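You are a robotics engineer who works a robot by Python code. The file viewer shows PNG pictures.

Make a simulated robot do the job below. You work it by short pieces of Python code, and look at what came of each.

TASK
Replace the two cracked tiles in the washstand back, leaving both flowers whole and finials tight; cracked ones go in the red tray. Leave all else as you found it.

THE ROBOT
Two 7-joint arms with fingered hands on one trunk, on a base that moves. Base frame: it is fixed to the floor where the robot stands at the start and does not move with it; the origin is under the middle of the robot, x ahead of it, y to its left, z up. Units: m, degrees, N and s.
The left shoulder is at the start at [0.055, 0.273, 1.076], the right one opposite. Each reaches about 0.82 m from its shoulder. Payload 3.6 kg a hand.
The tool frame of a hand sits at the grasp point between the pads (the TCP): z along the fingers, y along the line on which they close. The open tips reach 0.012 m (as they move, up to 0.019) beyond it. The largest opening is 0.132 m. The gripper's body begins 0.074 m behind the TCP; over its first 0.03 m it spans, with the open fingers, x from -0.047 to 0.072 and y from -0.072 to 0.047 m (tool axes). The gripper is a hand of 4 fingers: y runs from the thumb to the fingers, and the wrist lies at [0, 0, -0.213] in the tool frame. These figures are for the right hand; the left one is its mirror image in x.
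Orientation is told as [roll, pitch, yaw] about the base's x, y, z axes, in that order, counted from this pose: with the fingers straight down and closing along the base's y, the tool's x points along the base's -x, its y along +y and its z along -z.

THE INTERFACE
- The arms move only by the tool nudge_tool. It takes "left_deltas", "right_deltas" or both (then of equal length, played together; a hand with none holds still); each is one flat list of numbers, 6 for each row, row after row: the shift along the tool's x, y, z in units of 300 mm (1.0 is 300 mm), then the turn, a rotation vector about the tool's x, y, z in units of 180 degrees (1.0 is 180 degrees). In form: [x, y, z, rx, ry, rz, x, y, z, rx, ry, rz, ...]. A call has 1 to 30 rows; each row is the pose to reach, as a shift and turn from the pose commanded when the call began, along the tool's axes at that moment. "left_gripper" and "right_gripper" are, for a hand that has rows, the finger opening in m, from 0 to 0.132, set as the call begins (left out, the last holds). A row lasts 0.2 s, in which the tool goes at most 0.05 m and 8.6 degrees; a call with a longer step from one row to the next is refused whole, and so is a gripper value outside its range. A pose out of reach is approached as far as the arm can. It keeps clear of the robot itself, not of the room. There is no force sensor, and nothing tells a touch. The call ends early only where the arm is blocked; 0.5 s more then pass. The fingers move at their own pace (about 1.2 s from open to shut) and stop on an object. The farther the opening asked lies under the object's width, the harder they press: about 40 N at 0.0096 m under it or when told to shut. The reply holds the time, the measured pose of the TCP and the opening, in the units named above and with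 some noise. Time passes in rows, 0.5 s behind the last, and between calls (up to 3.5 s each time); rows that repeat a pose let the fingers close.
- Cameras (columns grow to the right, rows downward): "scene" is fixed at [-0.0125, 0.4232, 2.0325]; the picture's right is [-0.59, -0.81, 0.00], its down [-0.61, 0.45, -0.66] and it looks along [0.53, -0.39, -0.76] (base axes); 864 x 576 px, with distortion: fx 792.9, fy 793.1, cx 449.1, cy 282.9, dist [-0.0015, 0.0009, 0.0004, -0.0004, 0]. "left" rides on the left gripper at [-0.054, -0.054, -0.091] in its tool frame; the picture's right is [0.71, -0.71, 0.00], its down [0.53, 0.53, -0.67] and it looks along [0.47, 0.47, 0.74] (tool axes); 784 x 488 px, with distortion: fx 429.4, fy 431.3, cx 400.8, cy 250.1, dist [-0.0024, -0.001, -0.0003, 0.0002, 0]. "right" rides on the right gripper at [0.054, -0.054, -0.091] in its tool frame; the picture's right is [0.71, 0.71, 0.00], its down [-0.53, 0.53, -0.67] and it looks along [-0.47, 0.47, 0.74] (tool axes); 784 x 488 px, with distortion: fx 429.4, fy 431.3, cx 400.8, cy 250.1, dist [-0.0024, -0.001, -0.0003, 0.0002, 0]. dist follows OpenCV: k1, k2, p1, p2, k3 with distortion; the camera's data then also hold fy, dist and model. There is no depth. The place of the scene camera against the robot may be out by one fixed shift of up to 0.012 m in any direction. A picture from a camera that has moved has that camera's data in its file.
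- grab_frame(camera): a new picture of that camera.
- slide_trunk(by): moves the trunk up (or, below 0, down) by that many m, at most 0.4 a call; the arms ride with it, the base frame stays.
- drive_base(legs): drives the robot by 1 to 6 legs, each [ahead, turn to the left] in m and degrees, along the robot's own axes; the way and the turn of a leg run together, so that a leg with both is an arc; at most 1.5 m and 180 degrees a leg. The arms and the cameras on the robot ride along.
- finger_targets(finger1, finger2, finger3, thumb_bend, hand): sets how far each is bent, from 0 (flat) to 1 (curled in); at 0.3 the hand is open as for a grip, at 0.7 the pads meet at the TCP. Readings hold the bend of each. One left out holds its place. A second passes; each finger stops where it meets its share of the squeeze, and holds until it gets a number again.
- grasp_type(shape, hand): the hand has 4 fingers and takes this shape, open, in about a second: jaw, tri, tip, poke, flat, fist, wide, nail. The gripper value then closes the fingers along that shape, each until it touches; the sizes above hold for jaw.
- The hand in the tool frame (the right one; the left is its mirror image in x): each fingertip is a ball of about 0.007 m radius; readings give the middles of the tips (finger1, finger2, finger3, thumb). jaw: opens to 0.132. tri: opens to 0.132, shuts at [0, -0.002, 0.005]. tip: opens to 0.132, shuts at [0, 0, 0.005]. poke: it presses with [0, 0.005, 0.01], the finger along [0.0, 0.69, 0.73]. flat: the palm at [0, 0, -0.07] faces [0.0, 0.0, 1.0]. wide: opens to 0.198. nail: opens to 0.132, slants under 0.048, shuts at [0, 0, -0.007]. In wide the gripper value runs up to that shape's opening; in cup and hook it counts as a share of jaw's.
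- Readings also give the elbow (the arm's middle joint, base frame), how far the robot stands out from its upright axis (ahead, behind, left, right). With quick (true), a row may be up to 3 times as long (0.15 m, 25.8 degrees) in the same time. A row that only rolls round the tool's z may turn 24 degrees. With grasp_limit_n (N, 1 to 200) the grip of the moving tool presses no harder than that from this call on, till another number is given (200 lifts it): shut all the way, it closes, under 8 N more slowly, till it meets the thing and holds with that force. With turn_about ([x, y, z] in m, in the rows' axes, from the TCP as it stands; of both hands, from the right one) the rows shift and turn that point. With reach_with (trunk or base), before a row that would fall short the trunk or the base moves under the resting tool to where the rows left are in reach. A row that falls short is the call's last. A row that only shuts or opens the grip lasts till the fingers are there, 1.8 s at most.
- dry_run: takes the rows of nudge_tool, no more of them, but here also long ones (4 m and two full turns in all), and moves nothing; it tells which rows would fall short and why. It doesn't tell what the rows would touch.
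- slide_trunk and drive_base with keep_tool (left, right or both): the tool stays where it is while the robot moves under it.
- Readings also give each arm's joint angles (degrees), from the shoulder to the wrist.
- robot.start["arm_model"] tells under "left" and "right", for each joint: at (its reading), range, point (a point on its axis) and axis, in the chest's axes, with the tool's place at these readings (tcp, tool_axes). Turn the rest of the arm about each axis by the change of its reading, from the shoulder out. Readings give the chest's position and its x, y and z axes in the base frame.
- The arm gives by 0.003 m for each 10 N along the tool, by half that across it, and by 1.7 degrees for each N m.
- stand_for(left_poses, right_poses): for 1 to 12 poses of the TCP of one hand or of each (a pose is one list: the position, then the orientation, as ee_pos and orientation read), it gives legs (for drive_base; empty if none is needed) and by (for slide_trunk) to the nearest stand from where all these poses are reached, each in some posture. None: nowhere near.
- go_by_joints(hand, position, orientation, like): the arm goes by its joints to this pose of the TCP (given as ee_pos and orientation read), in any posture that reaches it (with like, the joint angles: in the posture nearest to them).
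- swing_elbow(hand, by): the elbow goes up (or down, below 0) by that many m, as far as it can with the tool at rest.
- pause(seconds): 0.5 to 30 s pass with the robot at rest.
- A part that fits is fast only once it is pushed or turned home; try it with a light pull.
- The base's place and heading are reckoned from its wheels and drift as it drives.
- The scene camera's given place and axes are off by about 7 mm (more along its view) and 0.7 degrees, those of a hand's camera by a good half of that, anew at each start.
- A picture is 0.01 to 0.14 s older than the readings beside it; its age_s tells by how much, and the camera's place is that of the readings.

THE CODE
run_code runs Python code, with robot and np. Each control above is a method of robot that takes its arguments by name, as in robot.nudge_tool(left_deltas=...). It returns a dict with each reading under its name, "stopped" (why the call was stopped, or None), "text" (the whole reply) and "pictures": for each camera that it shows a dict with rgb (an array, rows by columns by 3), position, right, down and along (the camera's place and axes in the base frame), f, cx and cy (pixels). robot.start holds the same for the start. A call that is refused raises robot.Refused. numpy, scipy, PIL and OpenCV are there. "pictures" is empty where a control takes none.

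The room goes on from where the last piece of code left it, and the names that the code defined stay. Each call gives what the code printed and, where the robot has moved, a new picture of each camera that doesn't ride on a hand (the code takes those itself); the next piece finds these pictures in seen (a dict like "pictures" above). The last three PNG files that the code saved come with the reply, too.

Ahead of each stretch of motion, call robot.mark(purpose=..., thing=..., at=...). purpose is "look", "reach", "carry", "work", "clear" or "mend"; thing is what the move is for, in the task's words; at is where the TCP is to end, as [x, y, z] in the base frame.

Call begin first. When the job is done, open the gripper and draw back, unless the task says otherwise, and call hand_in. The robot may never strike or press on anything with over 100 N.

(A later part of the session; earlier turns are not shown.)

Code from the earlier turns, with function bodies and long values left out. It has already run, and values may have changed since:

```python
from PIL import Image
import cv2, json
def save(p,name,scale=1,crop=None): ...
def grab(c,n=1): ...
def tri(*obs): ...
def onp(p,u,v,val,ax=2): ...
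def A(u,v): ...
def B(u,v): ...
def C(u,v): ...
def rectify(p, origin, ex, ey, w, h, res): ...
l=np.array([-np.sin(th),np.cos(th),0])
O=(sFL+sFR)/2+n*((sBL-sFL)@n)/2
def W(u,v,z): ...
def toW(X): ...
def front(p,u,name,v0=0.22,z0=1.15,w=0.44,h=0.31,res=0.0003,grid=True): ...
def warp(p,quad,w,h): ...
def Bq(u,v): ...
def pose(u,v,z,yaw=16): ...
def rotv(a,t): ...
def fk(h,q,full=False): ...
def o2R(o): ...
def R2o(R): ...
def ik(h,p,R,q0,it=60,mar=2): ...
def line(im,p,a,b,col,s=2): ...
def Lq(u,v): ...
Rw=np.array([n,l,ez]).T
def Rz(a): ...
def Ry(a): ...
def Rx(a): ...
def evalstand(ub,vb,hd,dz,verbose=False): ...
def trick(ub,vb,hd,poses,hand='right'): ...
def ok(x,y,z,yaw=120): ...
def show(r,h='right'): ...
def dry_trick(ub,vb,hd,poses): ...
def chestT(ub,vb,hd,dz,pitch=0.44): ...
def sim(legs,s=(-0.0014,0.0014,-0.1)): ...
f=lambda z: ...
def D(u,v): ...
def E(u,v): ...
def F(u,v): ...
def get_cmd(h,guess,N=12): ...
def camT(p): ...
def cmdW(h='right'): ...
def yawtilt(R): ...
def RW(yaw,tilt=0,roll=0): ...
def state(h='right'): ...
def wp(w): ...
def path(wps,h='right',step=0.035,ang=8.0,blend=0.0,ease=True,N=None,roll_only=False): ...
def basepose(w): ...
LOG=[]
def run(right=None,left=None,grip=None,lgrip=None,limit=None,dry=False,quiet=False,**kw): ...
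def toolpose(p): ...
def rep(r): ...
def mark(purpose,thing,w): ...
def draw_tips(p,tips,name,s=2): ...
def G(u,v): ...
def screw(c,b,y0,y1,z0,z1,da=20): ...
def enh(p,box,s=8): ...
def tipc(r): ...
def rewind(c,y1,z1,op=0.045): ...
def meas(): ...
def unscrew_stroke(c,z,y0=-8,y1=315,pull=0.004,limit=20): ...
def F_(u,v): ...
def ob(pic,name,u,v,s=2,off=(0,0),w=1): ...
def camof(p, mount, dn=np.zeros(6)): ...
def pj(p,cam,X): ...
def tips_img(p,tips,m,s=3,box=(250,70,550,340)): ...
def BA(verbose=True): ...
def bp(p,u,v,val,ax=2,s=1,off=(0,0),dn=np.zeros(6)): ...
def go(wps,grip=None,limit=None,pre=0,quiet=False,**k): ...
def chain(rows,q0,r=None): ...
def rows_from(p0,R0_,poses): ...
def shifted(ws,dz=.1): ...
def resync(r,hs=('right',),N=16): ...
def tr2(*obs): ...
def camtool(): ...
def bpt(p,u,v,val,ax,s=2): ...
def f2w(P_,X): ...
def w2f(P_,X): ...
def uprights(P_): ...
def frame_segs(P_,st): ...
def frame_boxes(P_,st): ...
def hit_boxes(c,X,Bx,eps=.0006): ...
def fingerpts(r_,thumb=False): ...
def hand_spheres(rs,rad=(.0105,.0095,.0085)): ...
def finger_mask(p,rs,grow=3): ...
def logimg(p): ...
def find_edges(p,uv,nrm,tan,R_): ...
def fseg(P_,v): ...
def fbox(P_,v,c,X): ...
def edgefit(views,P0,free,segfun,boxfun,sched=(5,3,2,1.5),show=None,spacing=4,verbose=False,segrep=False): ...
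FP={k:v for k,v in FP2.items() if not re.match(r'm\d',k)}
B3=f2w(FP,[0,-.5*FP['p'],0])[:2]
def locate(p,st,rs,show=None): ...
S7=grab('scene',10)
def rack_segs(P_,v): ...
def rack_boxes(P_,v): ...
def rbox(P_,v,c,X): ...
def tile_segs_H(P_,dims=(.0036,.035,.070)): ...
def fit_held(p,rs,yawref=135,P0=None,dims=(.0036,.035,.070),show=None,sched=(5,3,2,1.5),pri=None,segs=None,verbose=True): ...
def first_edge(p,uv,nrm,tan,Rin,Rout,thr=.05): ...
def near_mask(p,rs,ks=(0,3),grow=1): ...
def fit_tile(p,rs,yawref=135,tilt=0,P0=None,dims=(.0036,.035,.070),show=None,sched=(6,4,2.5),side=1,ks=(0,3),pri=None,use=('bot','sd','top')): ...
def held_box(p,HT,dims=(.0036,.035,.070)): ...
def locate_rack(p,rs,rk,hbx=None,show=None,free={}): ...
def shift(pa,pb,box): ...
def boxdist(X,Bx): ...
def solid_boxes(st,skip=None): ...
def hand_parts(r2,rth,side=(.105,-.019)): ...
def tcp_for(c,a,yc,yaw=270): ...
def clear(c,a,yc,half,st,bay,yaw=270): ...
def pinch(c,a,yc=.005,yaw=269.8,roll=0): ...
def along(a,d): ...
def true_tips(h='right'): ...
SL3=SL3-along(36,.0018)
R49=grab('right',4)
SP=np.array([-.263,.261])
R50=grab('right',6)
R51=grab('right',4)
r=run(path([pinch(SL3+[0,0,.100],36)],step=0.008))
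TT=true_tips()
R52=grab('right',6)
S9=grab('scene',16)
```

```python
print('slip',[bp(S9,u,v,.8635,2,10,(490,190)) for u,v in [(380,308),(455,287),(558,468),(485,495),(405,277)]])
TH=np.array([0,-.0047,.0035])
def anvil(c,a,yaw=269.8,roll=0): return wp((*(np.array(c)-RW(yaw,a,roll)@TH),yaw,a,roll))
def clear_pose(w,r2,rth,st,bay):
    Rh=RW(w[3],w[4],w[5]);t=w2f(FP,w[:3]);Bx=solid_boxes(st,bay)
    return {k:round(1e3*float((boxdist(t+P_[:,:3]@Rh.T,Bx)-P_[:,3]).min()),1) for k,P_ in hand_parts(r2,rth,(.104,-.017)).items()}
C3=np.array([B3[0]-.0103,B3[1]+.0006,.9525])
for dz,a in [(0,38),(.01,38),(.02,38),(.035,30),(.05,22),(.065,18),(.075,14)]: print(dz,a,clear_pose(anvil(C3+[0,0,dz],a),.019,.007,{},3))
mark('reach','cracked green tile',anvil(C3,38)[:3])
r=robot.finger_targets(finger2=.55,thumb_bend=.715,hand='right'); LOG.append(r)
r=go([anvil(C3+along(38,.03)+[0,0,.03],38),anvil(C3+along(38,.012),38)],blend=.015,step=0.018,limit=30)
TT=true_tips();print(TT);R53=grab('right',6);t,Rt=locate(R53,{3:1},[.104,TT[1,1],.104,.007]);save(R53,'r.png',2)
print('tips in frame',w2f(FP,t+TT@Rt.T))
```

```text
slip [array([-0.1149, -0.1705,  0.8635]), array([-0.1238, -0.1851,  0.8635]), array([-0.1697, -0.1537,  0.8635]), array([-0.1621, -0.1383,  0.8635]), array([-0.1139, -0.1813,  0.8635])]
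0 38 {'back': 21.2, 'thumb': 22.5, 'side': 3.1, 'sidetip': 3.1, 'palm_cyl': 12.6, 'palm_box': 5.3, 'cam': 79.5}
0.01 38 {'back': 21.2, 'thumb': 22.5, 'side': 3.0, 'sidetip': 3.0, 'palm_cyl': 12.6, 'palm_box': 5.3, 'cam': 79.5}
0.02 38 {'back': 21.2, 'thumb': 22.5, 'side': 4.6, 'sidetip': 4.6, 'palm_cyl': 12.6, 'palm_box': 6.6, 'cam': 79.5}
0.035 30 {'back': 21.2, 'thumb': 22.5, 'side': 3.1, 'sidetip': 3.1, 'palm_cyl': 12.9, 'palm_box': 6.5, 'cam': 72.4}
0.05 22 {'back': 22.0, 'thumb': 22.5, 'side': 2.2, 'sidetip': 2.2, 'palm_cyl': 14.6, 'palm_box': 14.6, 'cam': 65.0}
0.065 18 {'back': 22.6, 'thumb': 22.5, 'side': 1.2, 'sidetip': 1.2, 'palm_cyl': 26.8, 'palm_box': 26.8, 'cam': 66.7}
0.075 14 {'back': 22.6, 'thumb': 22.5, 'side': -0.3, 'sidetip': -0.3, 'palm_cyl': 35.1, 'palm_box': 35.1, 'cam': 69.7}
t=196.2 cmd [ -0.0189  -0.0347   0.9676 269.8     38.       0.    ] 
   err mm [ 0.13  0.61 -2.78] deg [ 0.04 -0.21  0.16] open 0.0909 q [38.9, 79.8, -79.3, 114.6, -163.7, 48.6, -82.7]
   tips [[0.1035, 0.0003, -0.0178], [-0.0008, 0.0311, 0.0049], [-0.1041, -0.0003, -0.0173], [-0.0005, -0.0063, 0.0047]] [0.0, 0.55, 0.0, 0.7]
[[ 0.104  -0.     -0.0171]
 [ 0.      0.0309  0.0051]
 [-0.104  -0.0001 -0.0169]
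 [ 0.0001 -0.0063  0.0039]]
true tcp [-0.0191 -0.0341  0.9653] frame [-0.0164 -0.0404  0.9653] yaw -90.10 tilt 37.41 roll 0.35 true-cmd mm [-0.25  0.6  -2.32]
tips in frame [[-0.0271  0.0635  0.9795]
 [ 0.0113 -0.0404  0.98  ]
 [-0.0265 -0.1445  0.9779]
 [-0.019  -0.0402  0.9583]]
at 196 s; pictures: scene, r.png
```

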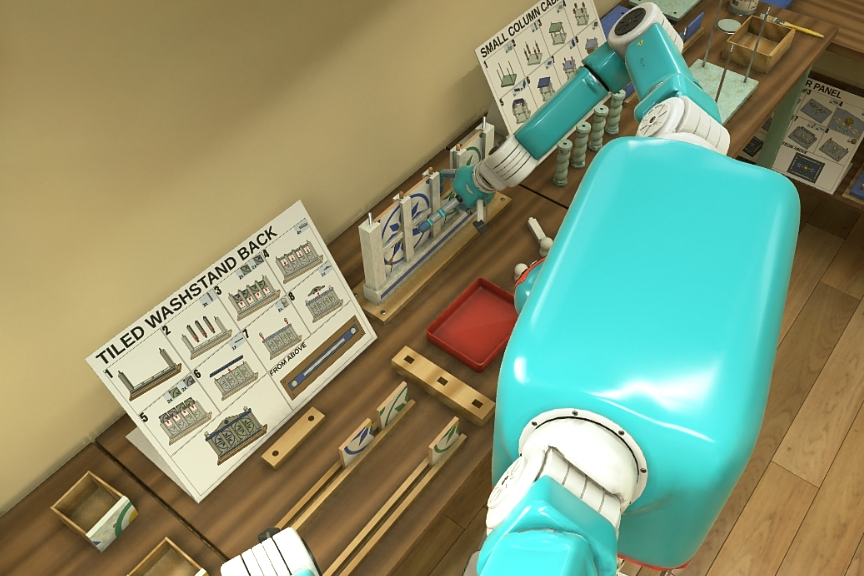

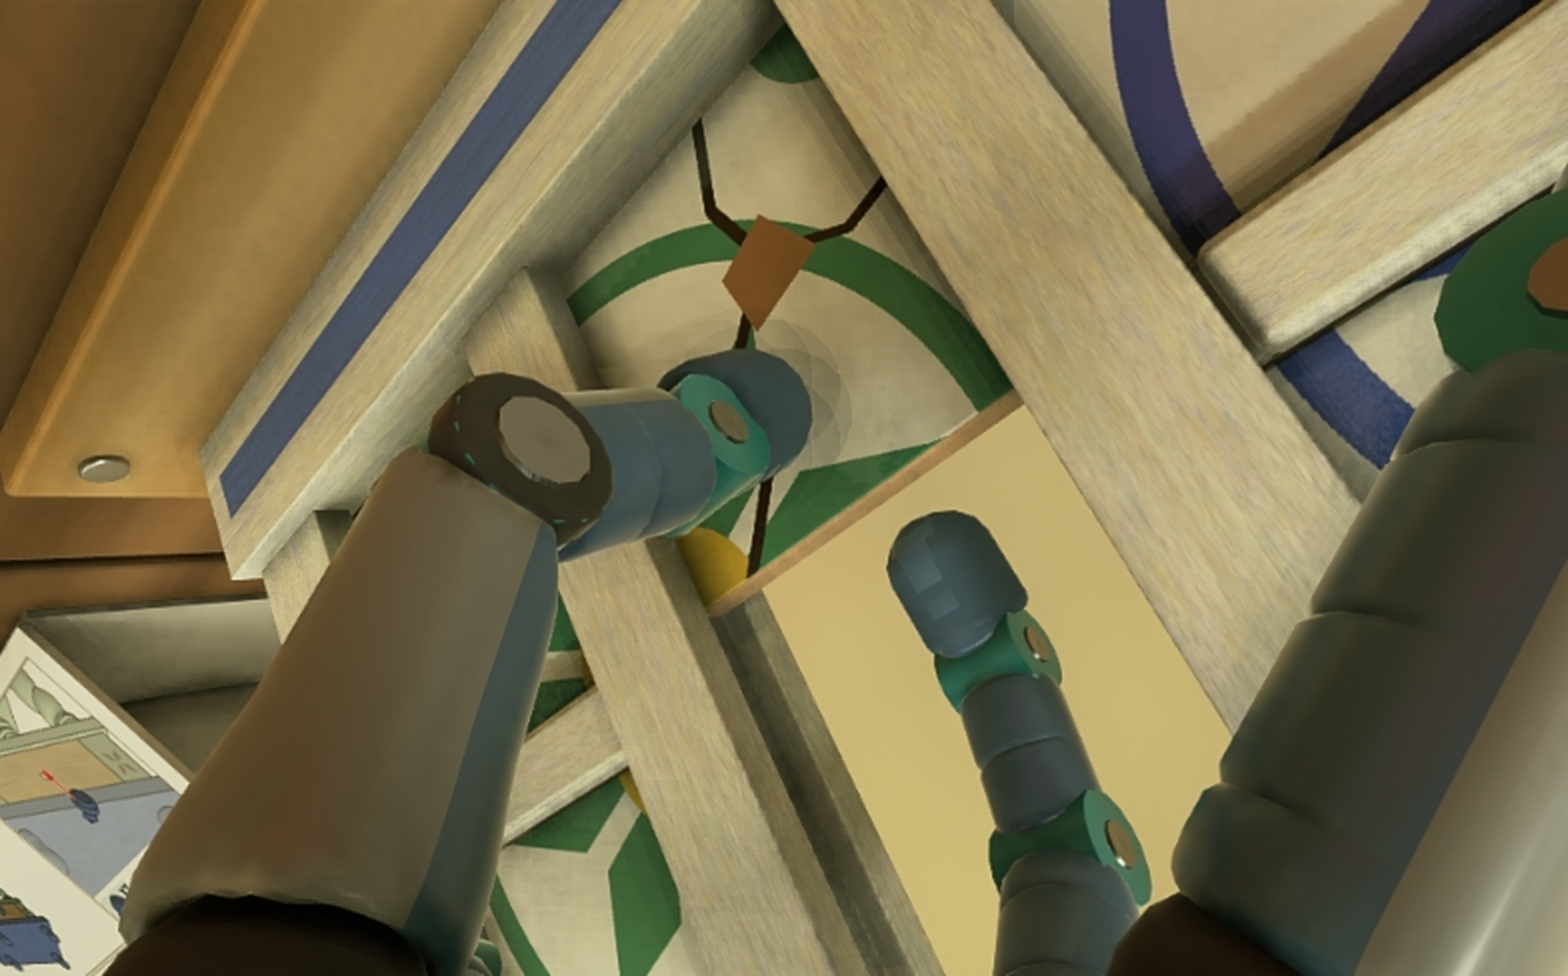

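```python
import inspect
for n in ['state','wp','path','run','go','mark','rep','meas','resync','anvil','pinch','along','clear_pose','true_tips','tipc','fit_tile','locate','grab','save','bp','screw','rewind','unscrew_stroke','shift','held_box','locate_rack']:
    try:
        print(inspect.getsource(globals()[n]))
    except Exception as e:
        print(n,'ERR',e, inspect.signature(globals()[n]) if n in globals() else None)
print(state())
p=grab('right','R_now'); 
```

```text
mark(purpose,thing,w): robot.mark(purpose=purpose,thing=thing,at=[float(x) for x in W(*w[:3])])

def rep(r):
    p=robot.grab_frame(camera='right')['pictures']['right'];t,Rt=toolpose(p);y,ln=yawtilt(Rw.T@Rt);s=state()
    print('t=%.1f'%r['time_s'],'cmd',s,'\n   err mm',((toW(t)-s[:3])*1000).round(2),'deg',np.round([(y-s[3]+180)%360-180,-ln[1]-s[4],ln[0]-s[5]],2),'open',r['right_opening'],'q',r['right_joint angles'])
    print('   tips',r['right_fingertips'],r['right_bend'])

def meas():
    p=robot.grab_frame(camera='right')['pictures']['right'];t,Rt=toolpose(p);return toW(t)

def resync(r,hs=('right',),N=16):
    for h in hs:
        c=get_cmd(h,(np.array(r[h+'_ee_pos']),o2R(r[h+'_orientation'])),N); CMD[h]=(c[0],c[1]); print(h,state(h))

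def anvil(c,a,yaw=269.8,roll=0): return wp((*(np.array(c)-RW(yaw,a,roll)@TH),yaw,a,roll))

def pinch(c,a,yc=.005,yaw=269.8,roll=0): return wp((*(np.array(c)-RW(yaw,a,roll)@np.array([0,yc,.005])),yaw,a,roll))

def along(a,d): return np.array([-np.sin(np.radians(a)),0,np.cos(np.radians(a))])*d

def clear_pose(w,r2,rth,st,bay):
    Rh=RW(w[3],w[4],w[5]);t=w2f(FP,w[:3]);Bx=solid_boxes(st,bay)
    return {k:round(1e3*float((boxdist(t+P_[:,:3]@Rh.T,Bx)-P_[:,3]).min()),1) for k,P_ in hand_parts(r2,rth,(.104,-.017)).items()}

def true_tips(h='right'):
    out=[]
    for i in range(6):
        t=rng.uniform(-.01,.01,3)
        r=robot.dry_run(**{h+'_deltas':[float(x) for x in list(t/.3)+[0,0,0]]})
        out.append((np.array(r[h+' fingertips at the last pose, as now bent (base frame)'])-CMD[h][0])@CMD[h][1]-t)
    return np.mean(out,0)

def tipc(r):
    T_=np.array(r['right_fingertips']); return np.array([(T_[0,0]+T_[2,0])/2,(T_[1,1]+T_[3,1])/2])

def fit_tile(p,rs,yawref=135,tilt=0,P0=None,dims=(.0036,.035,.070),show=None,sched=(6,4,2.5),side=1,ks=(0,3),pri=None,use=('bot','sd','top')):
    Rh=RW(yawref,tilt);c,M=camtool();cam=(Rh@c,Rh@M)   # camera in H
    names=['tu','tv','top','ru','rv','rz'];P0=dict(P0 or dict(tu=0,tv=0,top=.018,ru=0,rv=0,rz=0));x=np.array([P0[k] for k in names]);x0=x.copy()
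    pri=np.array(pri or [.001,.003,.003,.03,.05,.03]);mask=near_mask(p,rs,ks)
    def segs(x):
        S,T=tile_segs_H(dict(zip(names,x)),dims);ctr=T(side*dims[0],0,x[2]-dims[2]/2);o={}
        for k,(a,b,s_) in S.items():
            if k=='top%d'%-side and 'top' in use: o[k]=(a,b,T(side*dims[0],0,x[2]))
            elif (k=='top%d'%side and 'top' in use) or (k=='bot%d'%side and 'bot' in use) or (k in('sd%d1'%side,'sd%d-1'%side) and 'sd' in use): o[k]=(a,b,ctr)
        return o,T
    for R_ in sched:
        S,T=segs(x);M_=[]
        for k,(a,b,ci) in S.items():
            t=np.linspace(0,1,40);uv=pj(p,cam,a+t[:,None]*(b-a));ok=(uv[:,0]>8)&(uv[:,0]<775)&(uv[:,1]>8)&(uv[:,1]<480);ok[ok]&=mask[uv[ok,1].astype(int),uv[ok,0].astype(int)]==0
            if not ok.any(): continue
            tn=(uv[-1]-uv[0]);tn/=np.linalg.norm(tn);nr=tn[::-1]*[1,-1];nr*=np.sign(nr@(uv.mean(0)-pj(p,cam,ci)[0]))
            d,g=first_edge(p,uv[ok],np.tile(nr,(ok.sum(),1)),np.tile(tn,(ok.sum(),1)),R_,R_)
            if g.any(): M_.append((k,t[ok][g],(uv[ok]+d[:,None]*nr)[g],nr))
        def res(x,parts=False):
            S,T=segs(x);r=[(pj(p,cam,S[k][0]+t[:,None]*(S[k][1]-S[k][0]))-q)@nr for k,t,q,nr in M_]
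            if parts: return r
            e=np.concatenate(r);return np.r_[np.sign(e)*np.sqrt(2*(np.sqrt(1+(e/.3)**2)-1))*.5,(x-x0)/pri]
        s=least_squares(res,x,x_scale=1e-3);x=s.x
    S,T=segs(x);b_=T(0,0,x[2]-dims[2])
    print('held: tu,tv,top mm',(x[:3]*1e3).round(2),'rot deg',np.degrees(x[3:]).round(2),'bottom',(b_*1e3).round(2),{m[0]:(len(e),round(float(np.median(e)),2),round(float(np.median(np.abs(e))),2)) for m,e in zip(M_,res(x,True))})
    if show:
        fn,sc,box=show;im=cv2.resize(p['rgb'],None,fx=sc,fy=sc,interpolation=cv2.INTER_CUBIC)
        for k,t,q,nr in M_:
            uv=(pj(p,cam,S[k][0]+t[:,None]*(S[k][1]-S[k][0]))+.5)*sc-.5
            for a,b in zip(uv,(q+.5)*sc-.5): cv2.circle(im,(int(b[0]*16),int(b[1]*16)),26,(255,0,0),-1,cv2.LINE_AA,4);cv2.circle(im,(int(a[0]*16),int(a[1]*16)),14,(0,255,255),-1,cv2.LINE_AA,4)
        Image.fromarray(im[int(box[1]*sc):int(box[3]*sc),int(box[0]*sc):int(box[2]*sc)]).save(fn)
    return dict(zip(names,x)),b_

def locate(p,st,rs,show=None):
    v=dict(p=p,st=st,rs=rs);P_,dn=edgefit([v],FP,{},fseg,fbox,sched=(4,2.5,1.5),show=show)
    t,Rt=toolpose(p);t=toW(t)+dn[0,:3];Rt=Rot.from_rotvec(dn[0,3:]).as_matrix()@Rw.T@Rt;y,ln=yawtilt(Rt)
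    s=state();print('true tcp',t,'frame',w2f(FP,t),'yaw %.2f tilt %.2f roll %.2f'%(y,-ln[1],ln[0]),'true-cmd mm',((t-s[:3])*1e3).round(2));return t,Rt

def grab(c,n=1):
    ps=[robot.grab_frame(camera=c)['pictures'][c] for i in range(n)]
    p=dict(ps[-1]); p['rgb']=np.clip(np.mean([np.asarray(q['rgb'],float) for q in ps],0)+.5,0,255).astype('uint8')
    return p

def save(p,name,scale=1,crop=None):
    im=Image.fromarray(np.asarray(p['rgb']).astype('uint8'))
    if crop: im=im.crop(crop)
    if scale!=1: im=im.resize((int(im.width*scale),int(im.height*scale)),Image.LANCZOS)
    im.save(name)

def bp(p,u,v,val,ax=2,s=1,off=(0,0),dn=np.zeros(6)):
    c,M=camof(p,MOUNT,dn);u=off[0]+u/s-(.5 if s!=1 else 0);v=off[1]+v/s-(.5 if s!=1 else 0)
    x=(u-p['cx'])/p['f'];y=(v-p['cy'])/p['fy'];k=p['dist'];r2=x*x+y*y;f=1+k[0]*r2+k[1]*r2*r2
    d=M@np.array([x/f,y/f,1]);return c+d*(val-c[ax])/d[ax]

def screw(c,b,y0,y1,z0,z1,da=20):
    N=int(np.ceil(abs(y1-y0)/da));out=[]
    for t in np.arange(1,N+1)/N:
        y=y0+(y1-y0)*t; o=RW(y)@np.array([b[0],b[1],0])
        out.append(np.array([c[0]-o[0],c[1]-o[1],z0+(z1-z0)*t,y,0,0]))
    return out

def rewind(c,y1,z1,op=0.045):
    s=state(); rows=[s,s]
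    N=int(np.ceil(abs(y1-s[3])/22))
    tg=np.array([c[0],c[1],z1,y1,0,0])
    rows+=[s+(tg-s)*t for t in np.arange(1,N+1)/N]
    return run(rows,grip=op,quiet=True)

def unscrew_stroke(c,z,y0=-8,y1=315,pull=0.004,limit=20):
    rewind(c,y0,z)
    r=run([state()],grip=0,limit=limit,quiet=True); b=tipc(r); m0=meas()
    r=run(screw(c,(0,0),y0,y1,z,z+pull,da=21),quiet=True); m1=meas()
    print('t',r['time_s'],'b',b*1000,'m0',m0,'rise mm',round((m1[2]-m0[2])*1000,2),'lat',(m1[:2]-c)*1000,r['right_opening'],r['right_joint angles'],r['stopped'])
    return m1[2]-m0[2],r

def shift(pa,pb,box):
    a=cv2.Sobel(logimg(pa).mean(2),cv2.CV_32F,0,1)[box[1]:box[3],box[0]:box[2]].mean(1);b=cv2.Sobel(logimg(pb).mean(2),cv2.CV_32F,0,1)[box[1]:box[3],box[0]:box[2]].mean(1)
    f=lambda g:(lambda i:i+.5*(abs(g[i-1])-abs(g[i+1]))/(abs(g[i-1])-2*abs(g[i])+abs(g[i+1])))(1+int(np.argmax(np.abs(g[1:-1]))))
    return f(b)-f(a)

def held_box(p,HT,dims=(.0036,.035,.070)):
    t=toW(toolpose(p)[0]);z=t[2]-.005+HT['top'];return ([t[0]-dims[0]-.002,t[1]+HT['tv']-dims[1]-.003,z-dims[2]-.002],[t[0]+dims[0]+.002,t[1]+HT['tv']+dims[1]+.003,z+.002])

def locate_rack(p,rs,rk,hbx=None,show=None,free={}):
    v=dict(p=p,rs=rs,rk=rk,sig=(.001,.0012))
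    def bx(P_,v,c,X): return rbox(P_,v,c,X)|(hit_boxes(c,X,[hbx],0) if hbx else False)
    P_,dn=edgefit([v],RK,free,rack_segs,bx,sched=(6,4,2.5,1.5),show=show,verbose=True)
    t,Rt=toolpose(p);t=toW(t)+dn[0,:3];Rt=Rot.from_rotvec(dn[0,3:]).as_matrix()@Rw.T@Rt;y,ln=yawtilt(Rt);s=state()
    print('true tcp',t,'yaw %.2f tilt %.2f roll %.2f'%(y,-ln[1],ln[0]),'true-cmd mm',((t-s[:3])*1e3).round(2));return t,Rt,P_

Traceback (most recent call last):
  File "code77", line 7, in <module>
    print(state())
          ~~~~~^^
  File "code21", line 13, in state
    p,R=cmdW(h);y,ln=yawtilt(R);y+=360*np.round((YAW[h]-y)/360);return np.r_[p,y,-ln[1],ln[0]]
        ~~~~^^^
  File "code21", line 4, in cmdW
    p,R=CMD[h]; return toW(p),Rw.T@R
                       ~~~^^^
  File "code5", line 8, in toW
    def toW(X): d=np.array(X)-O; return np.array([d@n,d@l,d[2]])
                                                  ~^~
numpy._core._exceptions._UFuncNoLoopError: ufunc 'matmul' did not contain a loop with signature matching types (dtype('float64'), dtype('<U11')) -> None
at 196 s; pictures: none, as the robot has not moved
```

```python
print(Rw,l,O)
n=Rw[:,0].copy()
print(np.cross(n,l), state())
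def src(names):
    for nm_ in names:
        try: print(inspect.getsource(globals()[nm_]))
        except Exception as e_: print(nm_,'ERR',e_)
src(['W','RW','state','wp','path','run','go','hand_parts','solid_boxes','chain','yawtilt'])
```

```text
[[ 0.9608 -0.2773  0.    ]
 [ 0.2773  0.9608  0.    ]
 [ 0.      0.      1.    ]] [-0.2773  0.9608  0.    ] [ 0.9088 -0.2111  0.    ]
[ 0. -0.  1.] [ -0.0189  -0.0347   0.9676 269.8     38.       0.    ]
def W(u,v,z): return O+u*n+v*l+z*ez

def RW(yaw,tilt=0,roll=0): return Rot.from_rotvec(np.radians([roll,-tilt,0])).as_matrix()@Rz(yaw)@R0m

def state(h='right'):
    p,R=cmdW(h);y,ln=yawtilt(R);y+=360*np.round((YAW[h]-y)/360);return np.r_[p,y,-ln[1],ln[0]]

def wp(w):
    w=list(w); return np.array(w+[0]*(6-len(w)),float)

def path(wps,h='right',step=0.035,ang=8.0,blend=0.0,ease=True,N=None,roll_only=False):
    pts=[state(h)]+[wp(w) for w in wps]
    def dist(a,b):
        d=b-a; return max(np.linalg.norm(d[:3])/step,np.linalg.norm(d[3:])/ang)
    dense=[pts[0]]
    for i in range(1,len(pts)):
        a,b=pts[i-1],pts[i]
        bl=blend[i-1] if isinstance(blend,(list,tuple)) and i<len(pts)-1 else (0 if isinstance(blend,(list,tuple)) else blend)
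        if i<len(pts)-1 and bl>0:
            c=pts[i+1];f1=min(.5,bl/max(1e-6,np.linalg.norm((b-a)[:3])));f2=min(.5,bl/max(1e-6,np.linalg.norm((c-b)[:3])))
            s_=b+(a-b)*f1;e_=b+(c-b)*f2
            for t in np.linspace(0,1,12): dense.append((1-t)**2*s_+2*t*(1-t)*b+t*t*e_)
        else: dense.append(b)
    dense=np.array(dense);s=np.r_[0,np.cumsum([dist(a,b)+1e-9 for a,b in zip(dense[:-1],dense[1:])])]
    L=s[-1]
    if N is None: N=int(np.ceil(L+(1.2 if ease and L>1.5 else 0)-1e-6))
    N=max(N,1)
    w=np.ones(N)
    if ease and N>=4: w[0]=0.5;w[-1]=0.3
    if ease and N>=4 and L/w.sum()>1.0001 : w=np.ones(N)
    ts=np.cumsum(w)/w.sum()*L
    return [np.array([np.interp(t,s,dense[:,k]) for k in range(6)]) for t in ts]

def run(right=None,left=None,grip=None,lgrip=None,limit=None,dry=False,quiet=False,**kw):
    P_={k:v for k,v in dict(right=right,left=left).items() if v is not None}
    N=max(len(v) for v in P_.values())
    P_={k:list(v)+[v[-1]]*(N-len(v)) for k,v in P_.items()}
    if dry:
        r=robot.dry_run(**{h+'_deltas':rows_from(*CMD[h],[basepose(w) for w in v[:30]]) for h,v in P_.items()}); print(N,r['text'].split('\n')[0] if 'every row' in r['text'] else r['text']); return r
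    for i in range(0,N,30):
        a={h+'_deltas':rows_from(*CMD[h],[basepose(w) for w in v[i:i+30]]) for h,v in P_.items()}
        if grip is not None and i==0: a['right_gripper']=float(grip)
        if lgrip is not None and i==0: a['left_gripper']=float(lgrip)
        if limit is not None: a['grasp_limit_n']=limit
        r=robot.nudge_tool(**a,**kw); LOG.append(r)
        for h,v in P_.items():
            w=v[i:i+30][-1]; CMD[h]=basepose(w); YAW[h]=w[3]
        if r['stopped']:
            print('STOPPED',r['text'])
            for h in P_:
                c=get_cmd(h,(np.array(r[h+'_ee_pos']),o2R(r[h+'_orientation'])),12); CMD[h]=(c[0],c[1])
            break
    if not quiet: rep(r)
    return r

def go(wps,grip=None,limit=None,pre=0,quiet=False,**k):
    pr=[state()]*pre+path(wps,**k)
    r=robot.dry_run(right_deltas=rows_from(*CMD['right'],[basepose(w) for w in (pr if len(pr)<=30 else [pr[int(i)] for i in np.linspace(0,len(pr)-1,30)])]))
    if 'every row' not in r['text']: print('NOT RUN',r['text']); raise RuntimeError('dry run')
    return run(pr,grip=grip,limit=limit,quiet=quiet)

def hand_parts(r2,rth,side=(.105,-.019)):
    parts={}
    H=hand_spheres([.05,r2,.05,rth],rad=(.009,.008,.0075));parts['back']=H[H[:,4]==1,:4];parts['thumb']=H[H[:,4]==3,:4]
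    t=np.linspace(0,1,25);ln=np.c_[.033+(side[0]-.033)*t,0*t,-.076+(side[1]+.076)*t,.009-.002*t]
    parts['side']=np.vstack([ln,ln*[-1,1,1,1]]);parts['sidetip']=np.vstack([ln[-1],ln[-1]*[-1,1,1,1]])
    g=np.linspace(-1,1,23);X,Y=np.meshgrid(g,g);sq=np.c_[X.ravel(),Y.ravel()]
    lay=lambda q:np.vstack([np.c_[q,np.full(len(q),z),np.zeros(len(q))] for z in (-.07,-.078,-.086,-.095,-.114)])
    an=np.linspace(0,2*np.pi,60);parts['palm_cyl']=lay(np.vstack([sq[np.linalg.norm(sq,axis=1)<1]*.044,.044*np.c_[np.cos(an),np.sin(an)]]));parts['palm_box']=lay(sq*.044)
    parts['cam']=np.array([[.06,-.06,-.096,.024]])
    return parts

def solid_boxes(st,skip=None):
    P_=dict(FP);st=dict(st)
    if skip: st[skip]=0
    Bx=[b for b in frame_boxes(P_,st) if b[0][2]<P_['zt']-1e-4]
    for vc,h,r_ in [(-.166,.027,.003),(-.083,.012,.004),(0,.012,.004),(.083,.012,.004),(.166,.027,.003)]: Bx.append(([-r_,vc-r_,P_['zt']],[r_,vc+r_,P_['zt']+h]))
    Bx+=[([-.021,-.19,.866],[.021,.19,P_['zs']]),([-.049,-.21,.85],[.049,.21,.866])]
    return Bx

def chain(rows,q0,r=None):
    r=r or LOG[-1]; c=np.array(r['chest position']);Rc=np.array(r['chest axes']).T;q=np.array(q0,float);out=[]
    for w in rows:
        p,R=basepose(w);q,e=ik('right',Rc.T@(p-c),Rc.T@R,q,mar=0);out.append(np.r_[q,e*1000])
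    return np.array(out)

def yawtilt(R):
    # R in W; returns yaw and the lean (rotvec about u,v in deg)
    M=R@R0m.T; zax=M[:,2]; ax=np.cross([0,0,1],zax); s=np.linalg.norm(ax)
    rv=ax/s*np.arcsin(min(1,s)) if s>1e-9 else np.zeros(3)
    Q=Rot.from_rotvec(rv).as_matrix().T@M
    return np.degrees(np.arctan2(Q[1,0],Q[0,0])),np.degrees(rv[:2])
at 196 s; pictures: none, as the robot has not moved
```

```python
p=grab('right',3);save(p,'a.png',1.5);ps=grab('scene',3);save(ps,'b.png',1.5)
r=LOG[-1];print({k:v for k,v in r.items() if k not in('pictures','text')})
print(C3,B3,FP)
```

```text
{'stopped': None, 'time_s': 196.2, 'left_ee_pos': [0.2761, 0.3969, 1.1499], 'left_orientation': [0.0, 0.1, 30.8], 'left_opening': 0.1318, 'left_shape': 'jaw', 'left_bend': [0.3, 0.3, 0.3, 0.3], 'left_fingertips': [[-0.0731, 0.0003, 0.0053], [0.0, 0.0728, 0.0046], [0.0734, -0.0007, 0.0048], [0.0, -0.0727, 0.0051]], 'left_joint angles': [24.3, 126.3, -43.0, 142.7, -77.5, 55.0, -55.2], 'left_elbow': [0.0342, 0.3859, 1.5236], 'right_ee_pos': [0.8991, -0.2489, 0.9658], 'right_orientation': [37.8, 0.3, -74.0], 'right_opening': 0.0909, 'right_shape': 'fingers', 'right_bend': [0.0, 0.55, 0.0, 0.7], 'right_fingertips': [[0.1035, 0.0003, -0.0178], [-0.0008, 0.0311, 0.0049], [-0.1041, -0.0003, -0.0173], [-0.0005, -0.0063, 0.0047]], 'right_joint angles': [38.9, 79.8, -79.3, 114.6, -163.7, 48.6, -82.7], 'right_elbow': [0.7173, -0.5085, 1.3086], "right joints allow a turn about the tool's z of": [330.0, -90.0], 'trunk travel left (down, up)': [-0.628, 0.048], 'robot x, y, heading': [0.2983, -0.0889, 30.7], 'stands out': [0.473, 0.258, 0.623, 0.642], 'chest position': [0.3023, -0.0883, 1.3502], 'chest axes': [[0.8592, 0.5117, -0.0012], [-0.5117, 0.8592, -0.0001], [0.001, 0.0007, 1.0]]}
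[-0.013  -0.0347  0.9525] [-0.0027 -0.0353] {'u0': np.float64(-0.0026462606626370894), 'v0': np.float64(0.00621649707537375), 'psi': np.float64(-0.0022039054870117056), 'zt': np.float64(1.0566406928445733), 'zs': np.float64(0.9015552144859353), 'p': np.float64(0.08309506638451301), 'hw': np.float64(0.010957101014147872), 'hd': np.float64(0.011759064200316494), 'gw': np.float64(0.004849285511925683), 'ww': np.float64(0.00601913136471903), 'pin': np.float64(0.15538547217402668), 'pout': np.float64(0.1842488367169992), 'pd': np.float64(0.012700288521588905), 'st': np.float64(0.008907417527624915), 'z1': np.float64(0.9728310843454251), 'z2': np.float64(0.9853661554309983), 'tt': np.float64(0.0036149352807175925), 'ztile': np.float64(1.0553671435358678), 'sl': 0.0295}
at 196 s; pictures: a.png, b.png
```

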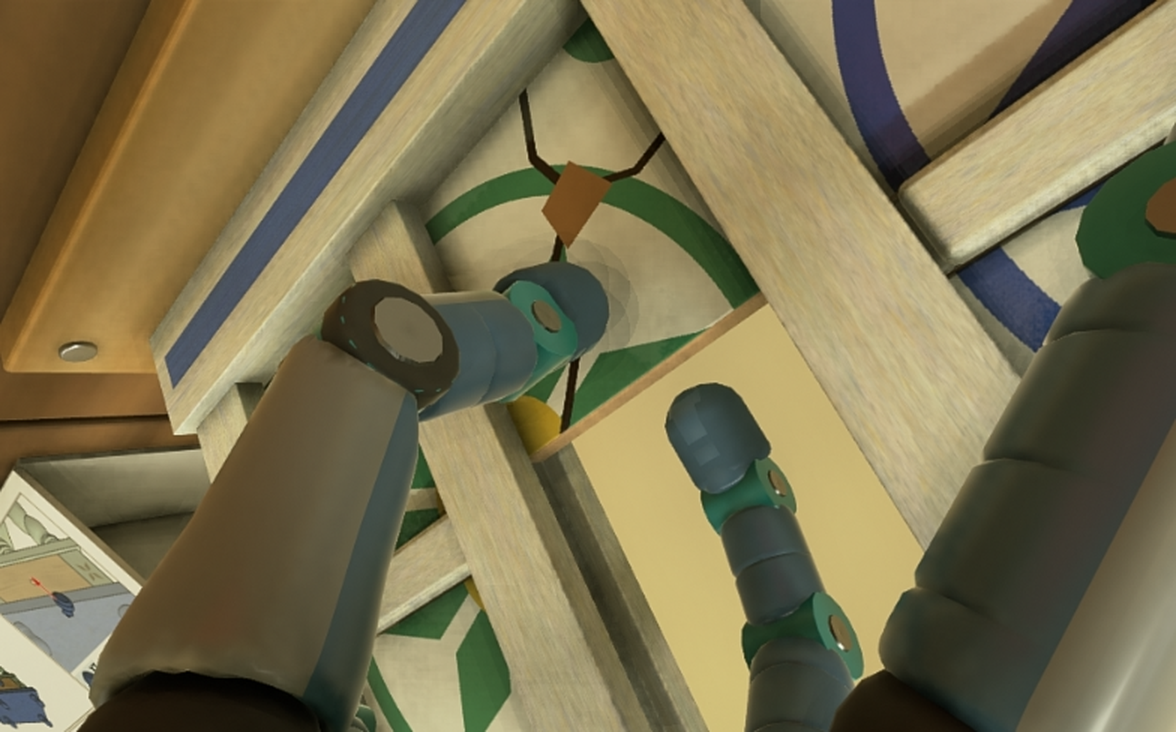

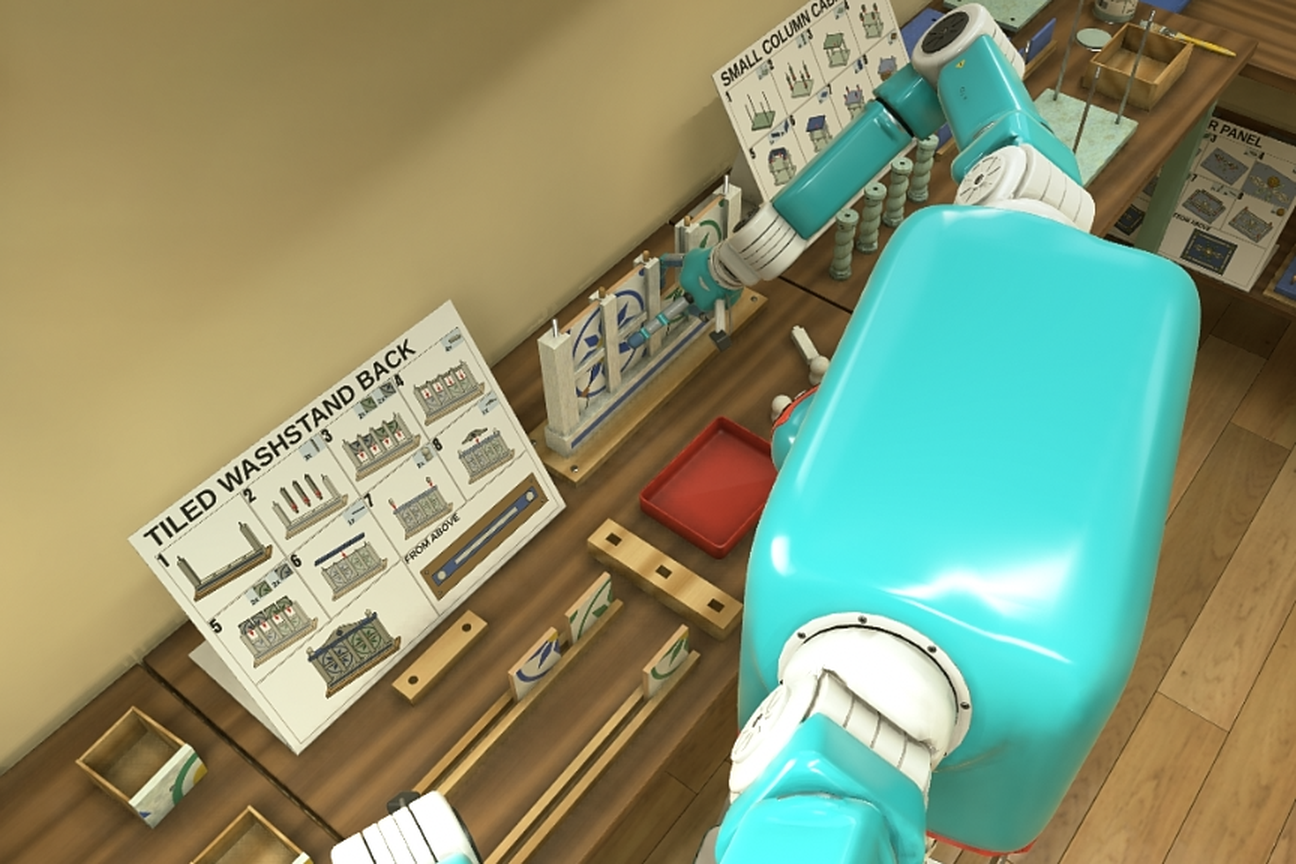

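```python
s=state()
w1=s+np.array([.0082,-.0012,-.0066,0,0,0])
Cc=w1[:3]+RW(w1[3],w1[4])@TH; print('cmd thumb',Cc, TH)
run(path([w1],step=.005),dry=True)
st={1:3,2:3,3:1,4:3}
print(clear_pose(w1+np.array([-.00025,.0006,-.0023,0,0,0]),.031,.0063,st,3),clear_pose(w1+np.array([-.00025,.0006,-.0023,0,0,0]),.018,.0063,st,3))
for dz,a in [(0,38),(.02,35),(.035,30),(.05,22),(.065,18),(.09,16),(.11,16),(.13,12),(.15,5),(.165,0)]:
    w=anvil(Cc+[0,0,dz],a); print(dz,a,w.round(4),clear_pose(w+np.array([-.00025,.0006,-.0023,0,0,0]),.014,.0063,st,3))
rows=[w1]+[anvil(Cc+[0,0,dz],a) for dz,a in [(.02,35),(.035,30),(.05,22),(.065,18),(.09,16),(.11,16),(.13,12),(.15,5),(.165,0)]]
run(rows,dry=True);print(chain(rows,LOG[-1]['right_joint angles']).round(1))
```

```text
cmd thumb [-0.0122 -0.0359  0.9554] [ 0.     -0.0047  0.0035]
4 every row is in reach
{'back': 21.4, 'thumb': 23.1, 'side': 2.5, 'sidetip': 2.5, 'palm_cyl': 12.4, 'palm_box': 4.7, 'cam': 78.9} {'back': 21.4, 'thumb': 23.1, 'side': 2.5, 'sidetip': 2.5, 'palm_cyl': 12.4, 'palm_box': 4.7, 'cam': 78.9}
0 38 [ -0.0107  -0.0359   0.961  269.8     38.       0.    ] {'back': 21.4, 'thumb': 23.1, 'side': 2.5, 'sidetip': 2.5, 'palm_cyl': 12.4, 'palm_box': 4.7, 'cam': 78.9}
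0.02 35 [ -0.0104  -0.0359   0.9809 269.8     35.       0.    ] {'back': 21.4, 'thumb': 23.1, 'side': 4.1, 'sidetip': 4.1, 'palm_cyl': 8.7, 'palm_box': 4.1, 'cam': 76.5}
0.035 30 [ -0.0099  -0.0359   0.9957 269.8     30.       0.    ] {'back': 21.4, 'thumb': 23.1, 'side': 3.4, 'sidetip': 3.4, 'palm_cyl': 13.1, 'palm_box': 6.6, 'cam': 71.7}
0.05 22 [ -0.0092  -0.0359   1.0104 269.8     22.       0.    ] {'back': 21.8, 'thumb': 23.1, 'side': 2.1, 'sidetip': 2.1, 'palm_cyl': 14.9, 'palm_box': 14.9, 'cam': 64.5}
0.065 18 [ -0.0088  -0.0359   1.0251 269.8     18.       0.    ] {'back': 23.0, 'thumb': 23.1, 'side': 0.6, 'sidetip': 0.6, 'palm_cyl': 27.2, 'palm_box': 27.2, 'cam': 66.3}
0.09 16 [ -0.0087  -0.0359   1.05   269.8     16.       0.    ] {'back': 23.0, 'thumb': 23.1, 'side': 4.2, 'sidetip': 4.2, 'palm_cyl': 50.5, 'palm_box': 50.5, 'cam': 79.2}
0.11 16 [ -0.0087  -0.0359   1.07   269.8     16.       0.    ] {'back': 24.6, 'thumb': 23.4, 'side': 12.3, 'sidetip': 12.3, 'palm_cyl': 69.7, 'palm_box': 69.7, 'cam': 91.1}
0.13 12 [ -0.0084  -0.0359   1.0898 269.8     12.       0.    ] {'back': 33.8, 'thumb': 31.8, 'side': 20.6, 'sidetip': 20.6, 'palm_cyl': 88.8, 'palm_box': 88.8, 'cam': 105.3}
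0.15 5 [ -0.0078  -0.0359   1.1093 269.8      5.       0.    ] {'back': 43.6, 'thumb': 42.8, 'side': 37.0, 'sidetip': 37.0, 'palm_cyl': 108.3, 'palm_box': 108.3, 'cam': 122.9}
0.165 0 [ -0.0075  -0.0359   1.1239 269.8      0.       0.    ] {'back': 53.5, 'thumb': 53.8, 'side': 50.7, 'sidetip': 50.7, 'palm_cyl': 122.9, 'palm_box': 122.9, 'cam': 137.5}
10 every row is in reach
[[  39.1   78.9  -79.4  112.  -163.6   47.2  -83.3    0.2]
 [  43.3   81.5  -80.4  113.8 -154.7   47.2  -88.3    0. ]
 [  48.6   83.2  -82.1  113.5 -142.1   47.   -96.3    0.1]
 [  55.3   83.8  -84.2  110.5 -123.6   48.6 -109.2    0. ]
 [  58.6   84.3  -84.3  109.  -114.2   51.3 -115.9    0. ]
 [  61.6   86.   -83.5  109.4 -107.9   54.6 -119.9    0. ]
 [  63.4   87.6  -82.6  110.7 -105.6   56.6 -121.1    0. ]
 [  66.3   87.6  -81.7  108.2  -97.8   61.4 -126.4    0. ]
 [  69.7   85.8  -80.9  102.4  -88.2   69.2 -133.3    0.1]
 [  71.8   84.   -80.4   97.7  -82.8   75.4 -137.2    0. ]]
at 196 s; pictures: scene
```

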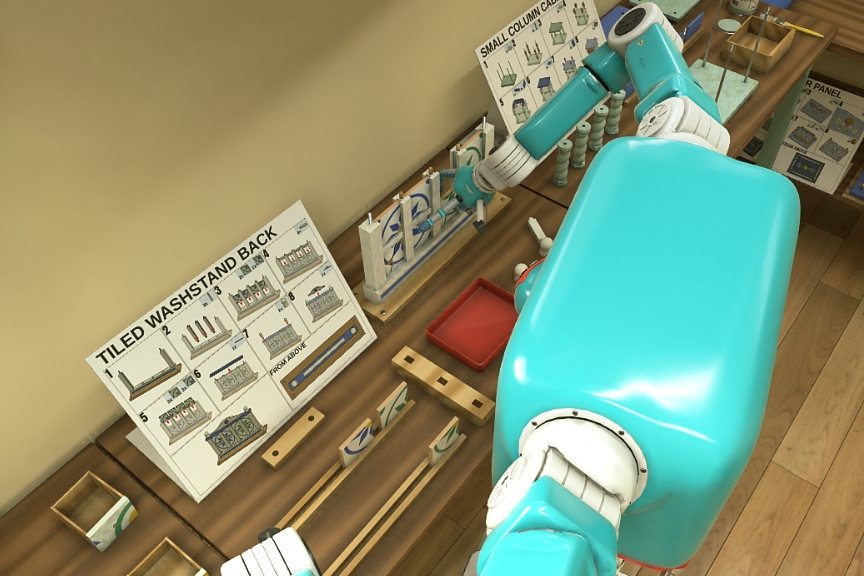

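```python
mark('reach','cracked green tile',w1)
r=run(path([w1],step=.005))
r=robot.finger_targets(finger2=0.70,hand='right');LOG.append(r);print(r['right_fingertips'],r['right_bend'])
p=grab('right',3);save(p,'a.png',1.5);R60=p
t,Rt=locate(p,{1:3,2:3,3:1,4:3},r)
for k_ in (1,3): print(k_,w2f(FP,t+Rt@np.array(r['right_fingertips'][k_])))
```

```text
t=197.2 cmd [ -0.0107  -0.0359   0.961  269.8     38.       0.    ] 
   err mm [ 1.89 -1.19 -1.03] deg [-0.08 -0.13  0.07] open 0.0909 q [39.3, 78.8, -79.4, 112.0, -163.1, 47.3, -83.5]
   tips [[0.1035, 0.0003, -0.0178], [-0.0008, 0.0311, 0.0049], [-0.1041, -0.0003, -0.0173], [0.0003, -0.0058, 0.0051]] [0.0, 0.55, 0.0, 0.7]
[[0.1035, 0.0003, -0.0178], [-0.0006, 0.0121, 0.0089], [-0.1041, -0.0003, -0.0173], [-0.0001, -0.0071, 0.0047]] [0.0, 0.65, 0.0, 0.69]
Traceback (most recent call last):
  File "code53", line 18, in edgefit
    if 'mask' not in v: v['mask']=finger_mask(p,v.get('rs'))
                                  ~~~~~~~~~~~^^^^^^^^^^^^^^^
  File "code52", line 74, in finger_mask
    for x,y,z,rad,k in hand_spheres(rs if np.ndim(rs) else [rs]*4):
                       ~~~~~~~~~~~~^^^^^^^^^^^^^^^^^^^^^^^^^^^^^^^
  File "code52", line 65, in hand_spheres
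    J=fingerpts(r_,k==3)
  File "code52", line 57, in fingerpts
    rm=np.interp(r_,rs,[.036,.0435,.0485,.051,.0576,.065,.068]);zm=np.interp(r_,rs,[-.032,-.0335,-.035,-.036,-.039,-.043,-.05])
TypeError: float() argument must be a string or a real number, not 'dict'
at 198 s; pictures: scene, a.png
```

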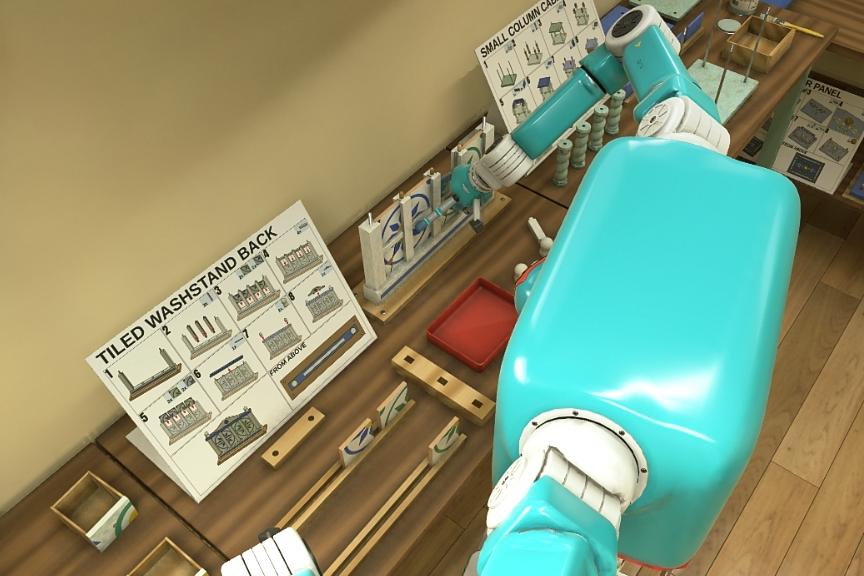

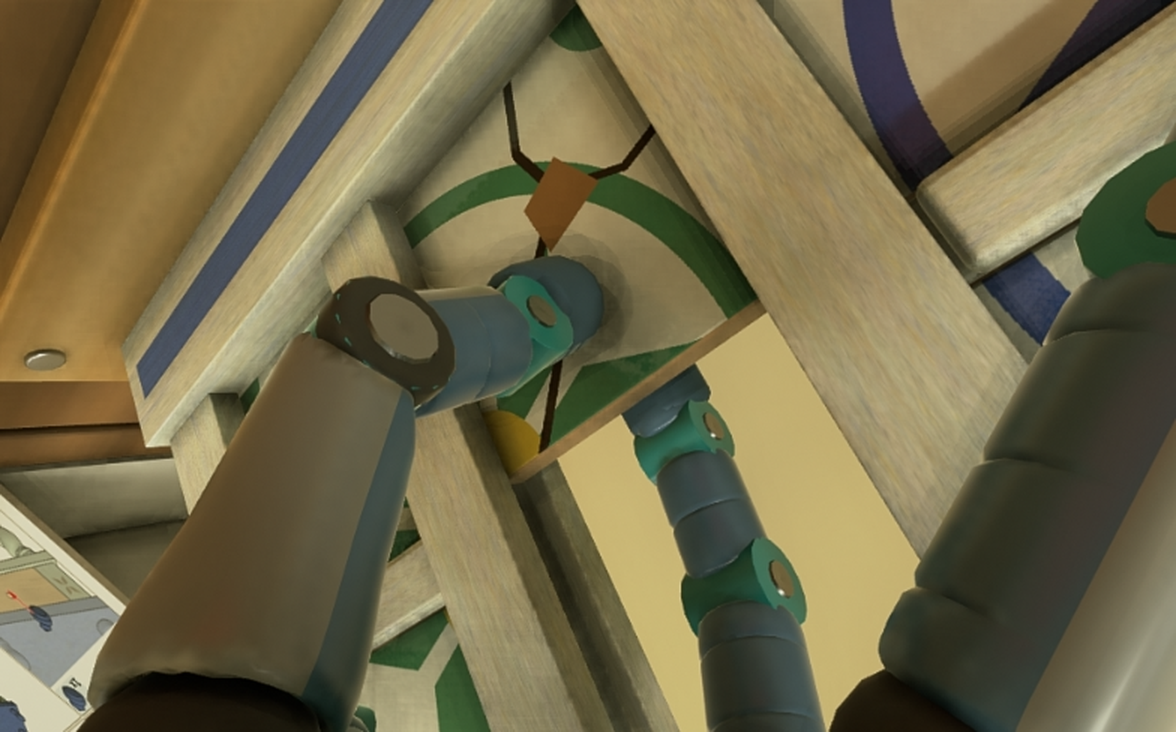

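```python
def RS(r):
    T_=np.array(r['right_fingertips']);return [abs(T_[0,0]),abs(T_[1,1]),abs(T_[2,0]),abs(T_[3,1])]
t,Rt=locate(R60,{1:3,2:3,3:1,4:3},RS(r))
for k_ in (1,3): print(k_,w2f(FP,t+Rt@np.array(r['right_fingertips'][k_])))
wps=[anvil(Cc+[0,0,dz],a) for dz,a in [(.01,38),(.025,35),(.04,30),(.055,24)]]
mark('work','cracked green tile',anvil(Cc+[0,0,.17],0))
r=go(wps,step=.008,ang=3)
p=grab('right',3);save(p,'a.png',1.5);R61=p
t,Rt=locate(p,{1:3,2:3,3:0,4:3},RS(r))
for k_ in (1,3): print(k_,w2f(FP,t+Rt@np.array(r['right_fingertips'][k_])))
```

```text
true tcp [-0.0098 -0.0357  0.9601] frame [-0.007  -0.0419  0.9601] yaw -90.13 tilt 37.77 roll 0.03 true-cmd mm [ 0.92  0.26 -0.92]
1 [ 0.008  -0.0425  0.9605]
3 [-0.0097 -0.042   0.952 ]
t=200.6 cmd [ -0.0094  -0.0359   1.0155 269.8     24.       0.    ] 
   err mm [-0.48 -0.5  -0.81] deg [ 0.06 -0.   -0.09] open 0.0912 q [53.4, 84.5, -81.9, 112.5, -127.2, 49.4, -106.8]
   tips [[0.1035, 0.0003, -0.0178], [0.0001, 0.0111, 0.008], [-0.1041, -0.0003, -0.0173], [0.0005, -0.0058, 0.005]] [0.0, 0.66, 0.0, 0.7]
true tcp [-0.0086 -0.0362  1.0144] frame [-0.0058 -0.0425  1.0144] yaw -90.28 tilt 23.72 roll -0.17 true-cmd mm [ 0.8  -0.3  -1.11]
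1 [ 0.0076 -0.0424  1.0115]
3 [-0.0091 -0.042   1.0074]
at 201 s; pictures: scene, a.png
```

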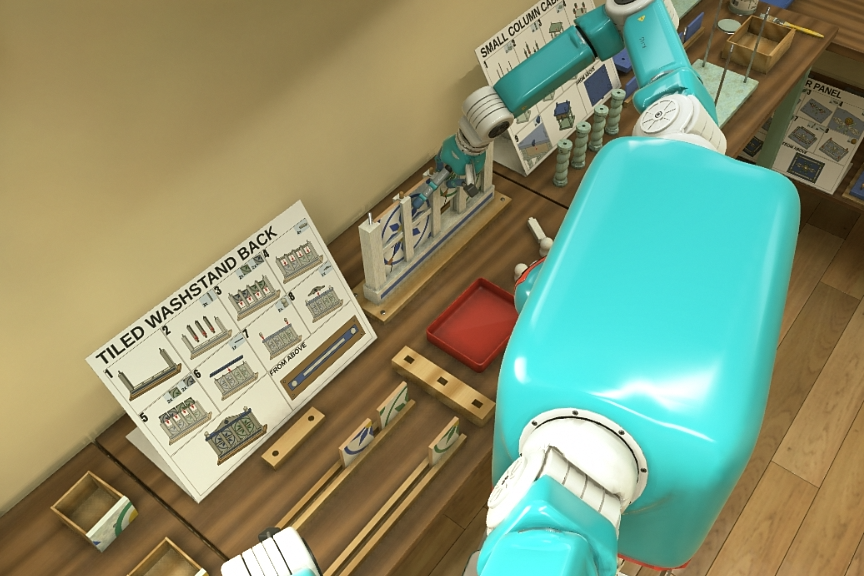

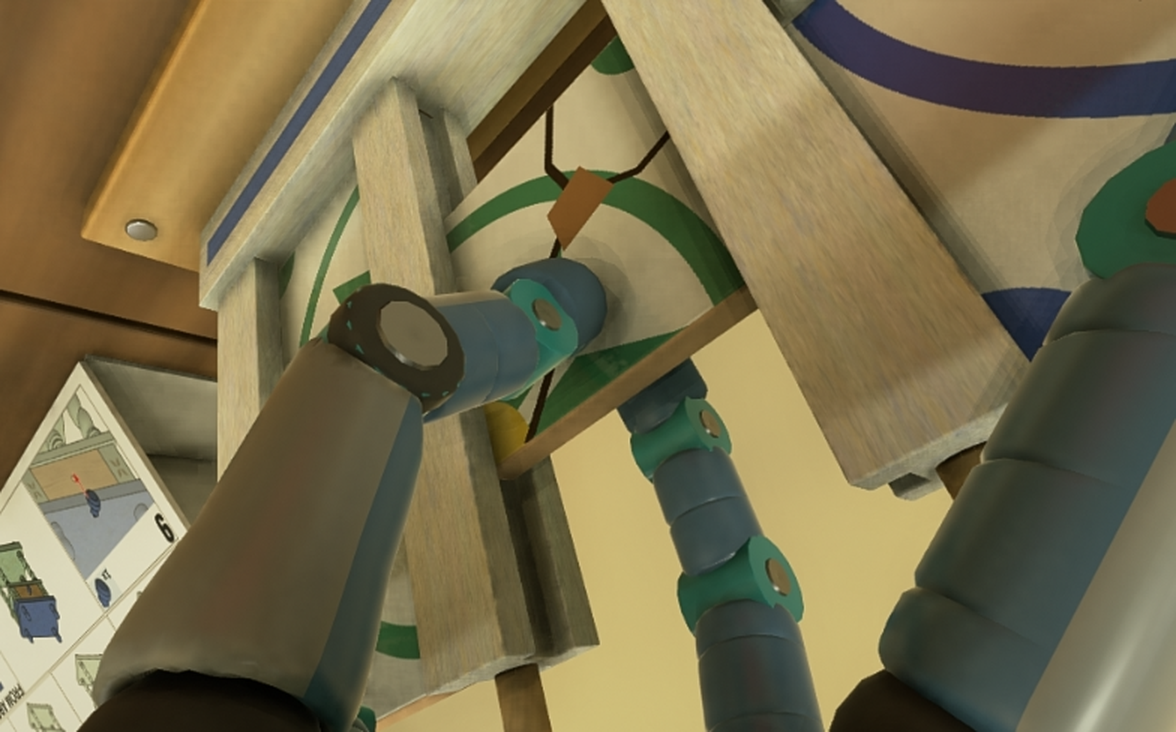

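```python
wps=[anvil(Cc+[0,0,dz],a) for dz,a in [(.07,22),(.10,19),(.125,12),(.14,8)]]
r=go(wps,step=.012,ang=3)
p=grab('right',3);save(p,'a.png',1.5);R62=p
t,Rt=locate(p,{1:3,2:3,3:0,4:3},RS(r))
for k_ in (1,3): print(k_,w2f(FP,t+Rt@np.array(r['right_fingertips'][k_])))
HT,b_=fit_tile(p,RS(r),yawref=269.8,tilt=8,P0=dict(tu=0.002,tv=0,top=.014,ru=0,rv=0,rz=0),side=-1,ks=(1,3),show=('b.png',2,(200,0,650,400)))
```

```text
t=202.9 cmd [ -0.0081  -0.0359   1.0995 269.8      8.       0.    ] 
   err mm [ 1.01 -0.99 -0.73] deg [-0.11 -0.3   0.07] open 0.0912 q [65.6, 86.1, -77.5, 104.5, -92.5, 67.2, -130.8]
   tips [[0.1035, 0.0003, -0.0178], [0.0001, 0.0111, 0.008], [-0.1041, -0.0003, -0.0173], [0.0005, -0.0058, 0.005]] [0.0, 0.66, 0.0, 0.7]
true tcp [-0.0057 -0.0362  1.0989] frame [-0.003  -0.0424  1.0989] yaw -90.50 tilt 7.59 roll 0.15 true-cmd mm [ 2.33 -0.25 -0.53]
1 [ 0.0091 -0.0424  1.0925]
3 [-0.0081 -0.0419  1.0932]
held: tu,tv,top mm [ 3.64 -0.49 10.36] rot deg [0.14 2.3  0.15] bottom [  1.25  -0.35 -64.6 ] {'top1': (29, -0.8, 0.8), 'top-1': (31, 0.89, 0.89), 'bot-1': (40, -0.07, 0.2), 'sd-11': (32, 0.02, 0.07), 'sd-1-1': (9, 1.44, 1.44)}
at 203 s; pictures: scene, a.png, b.png
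```

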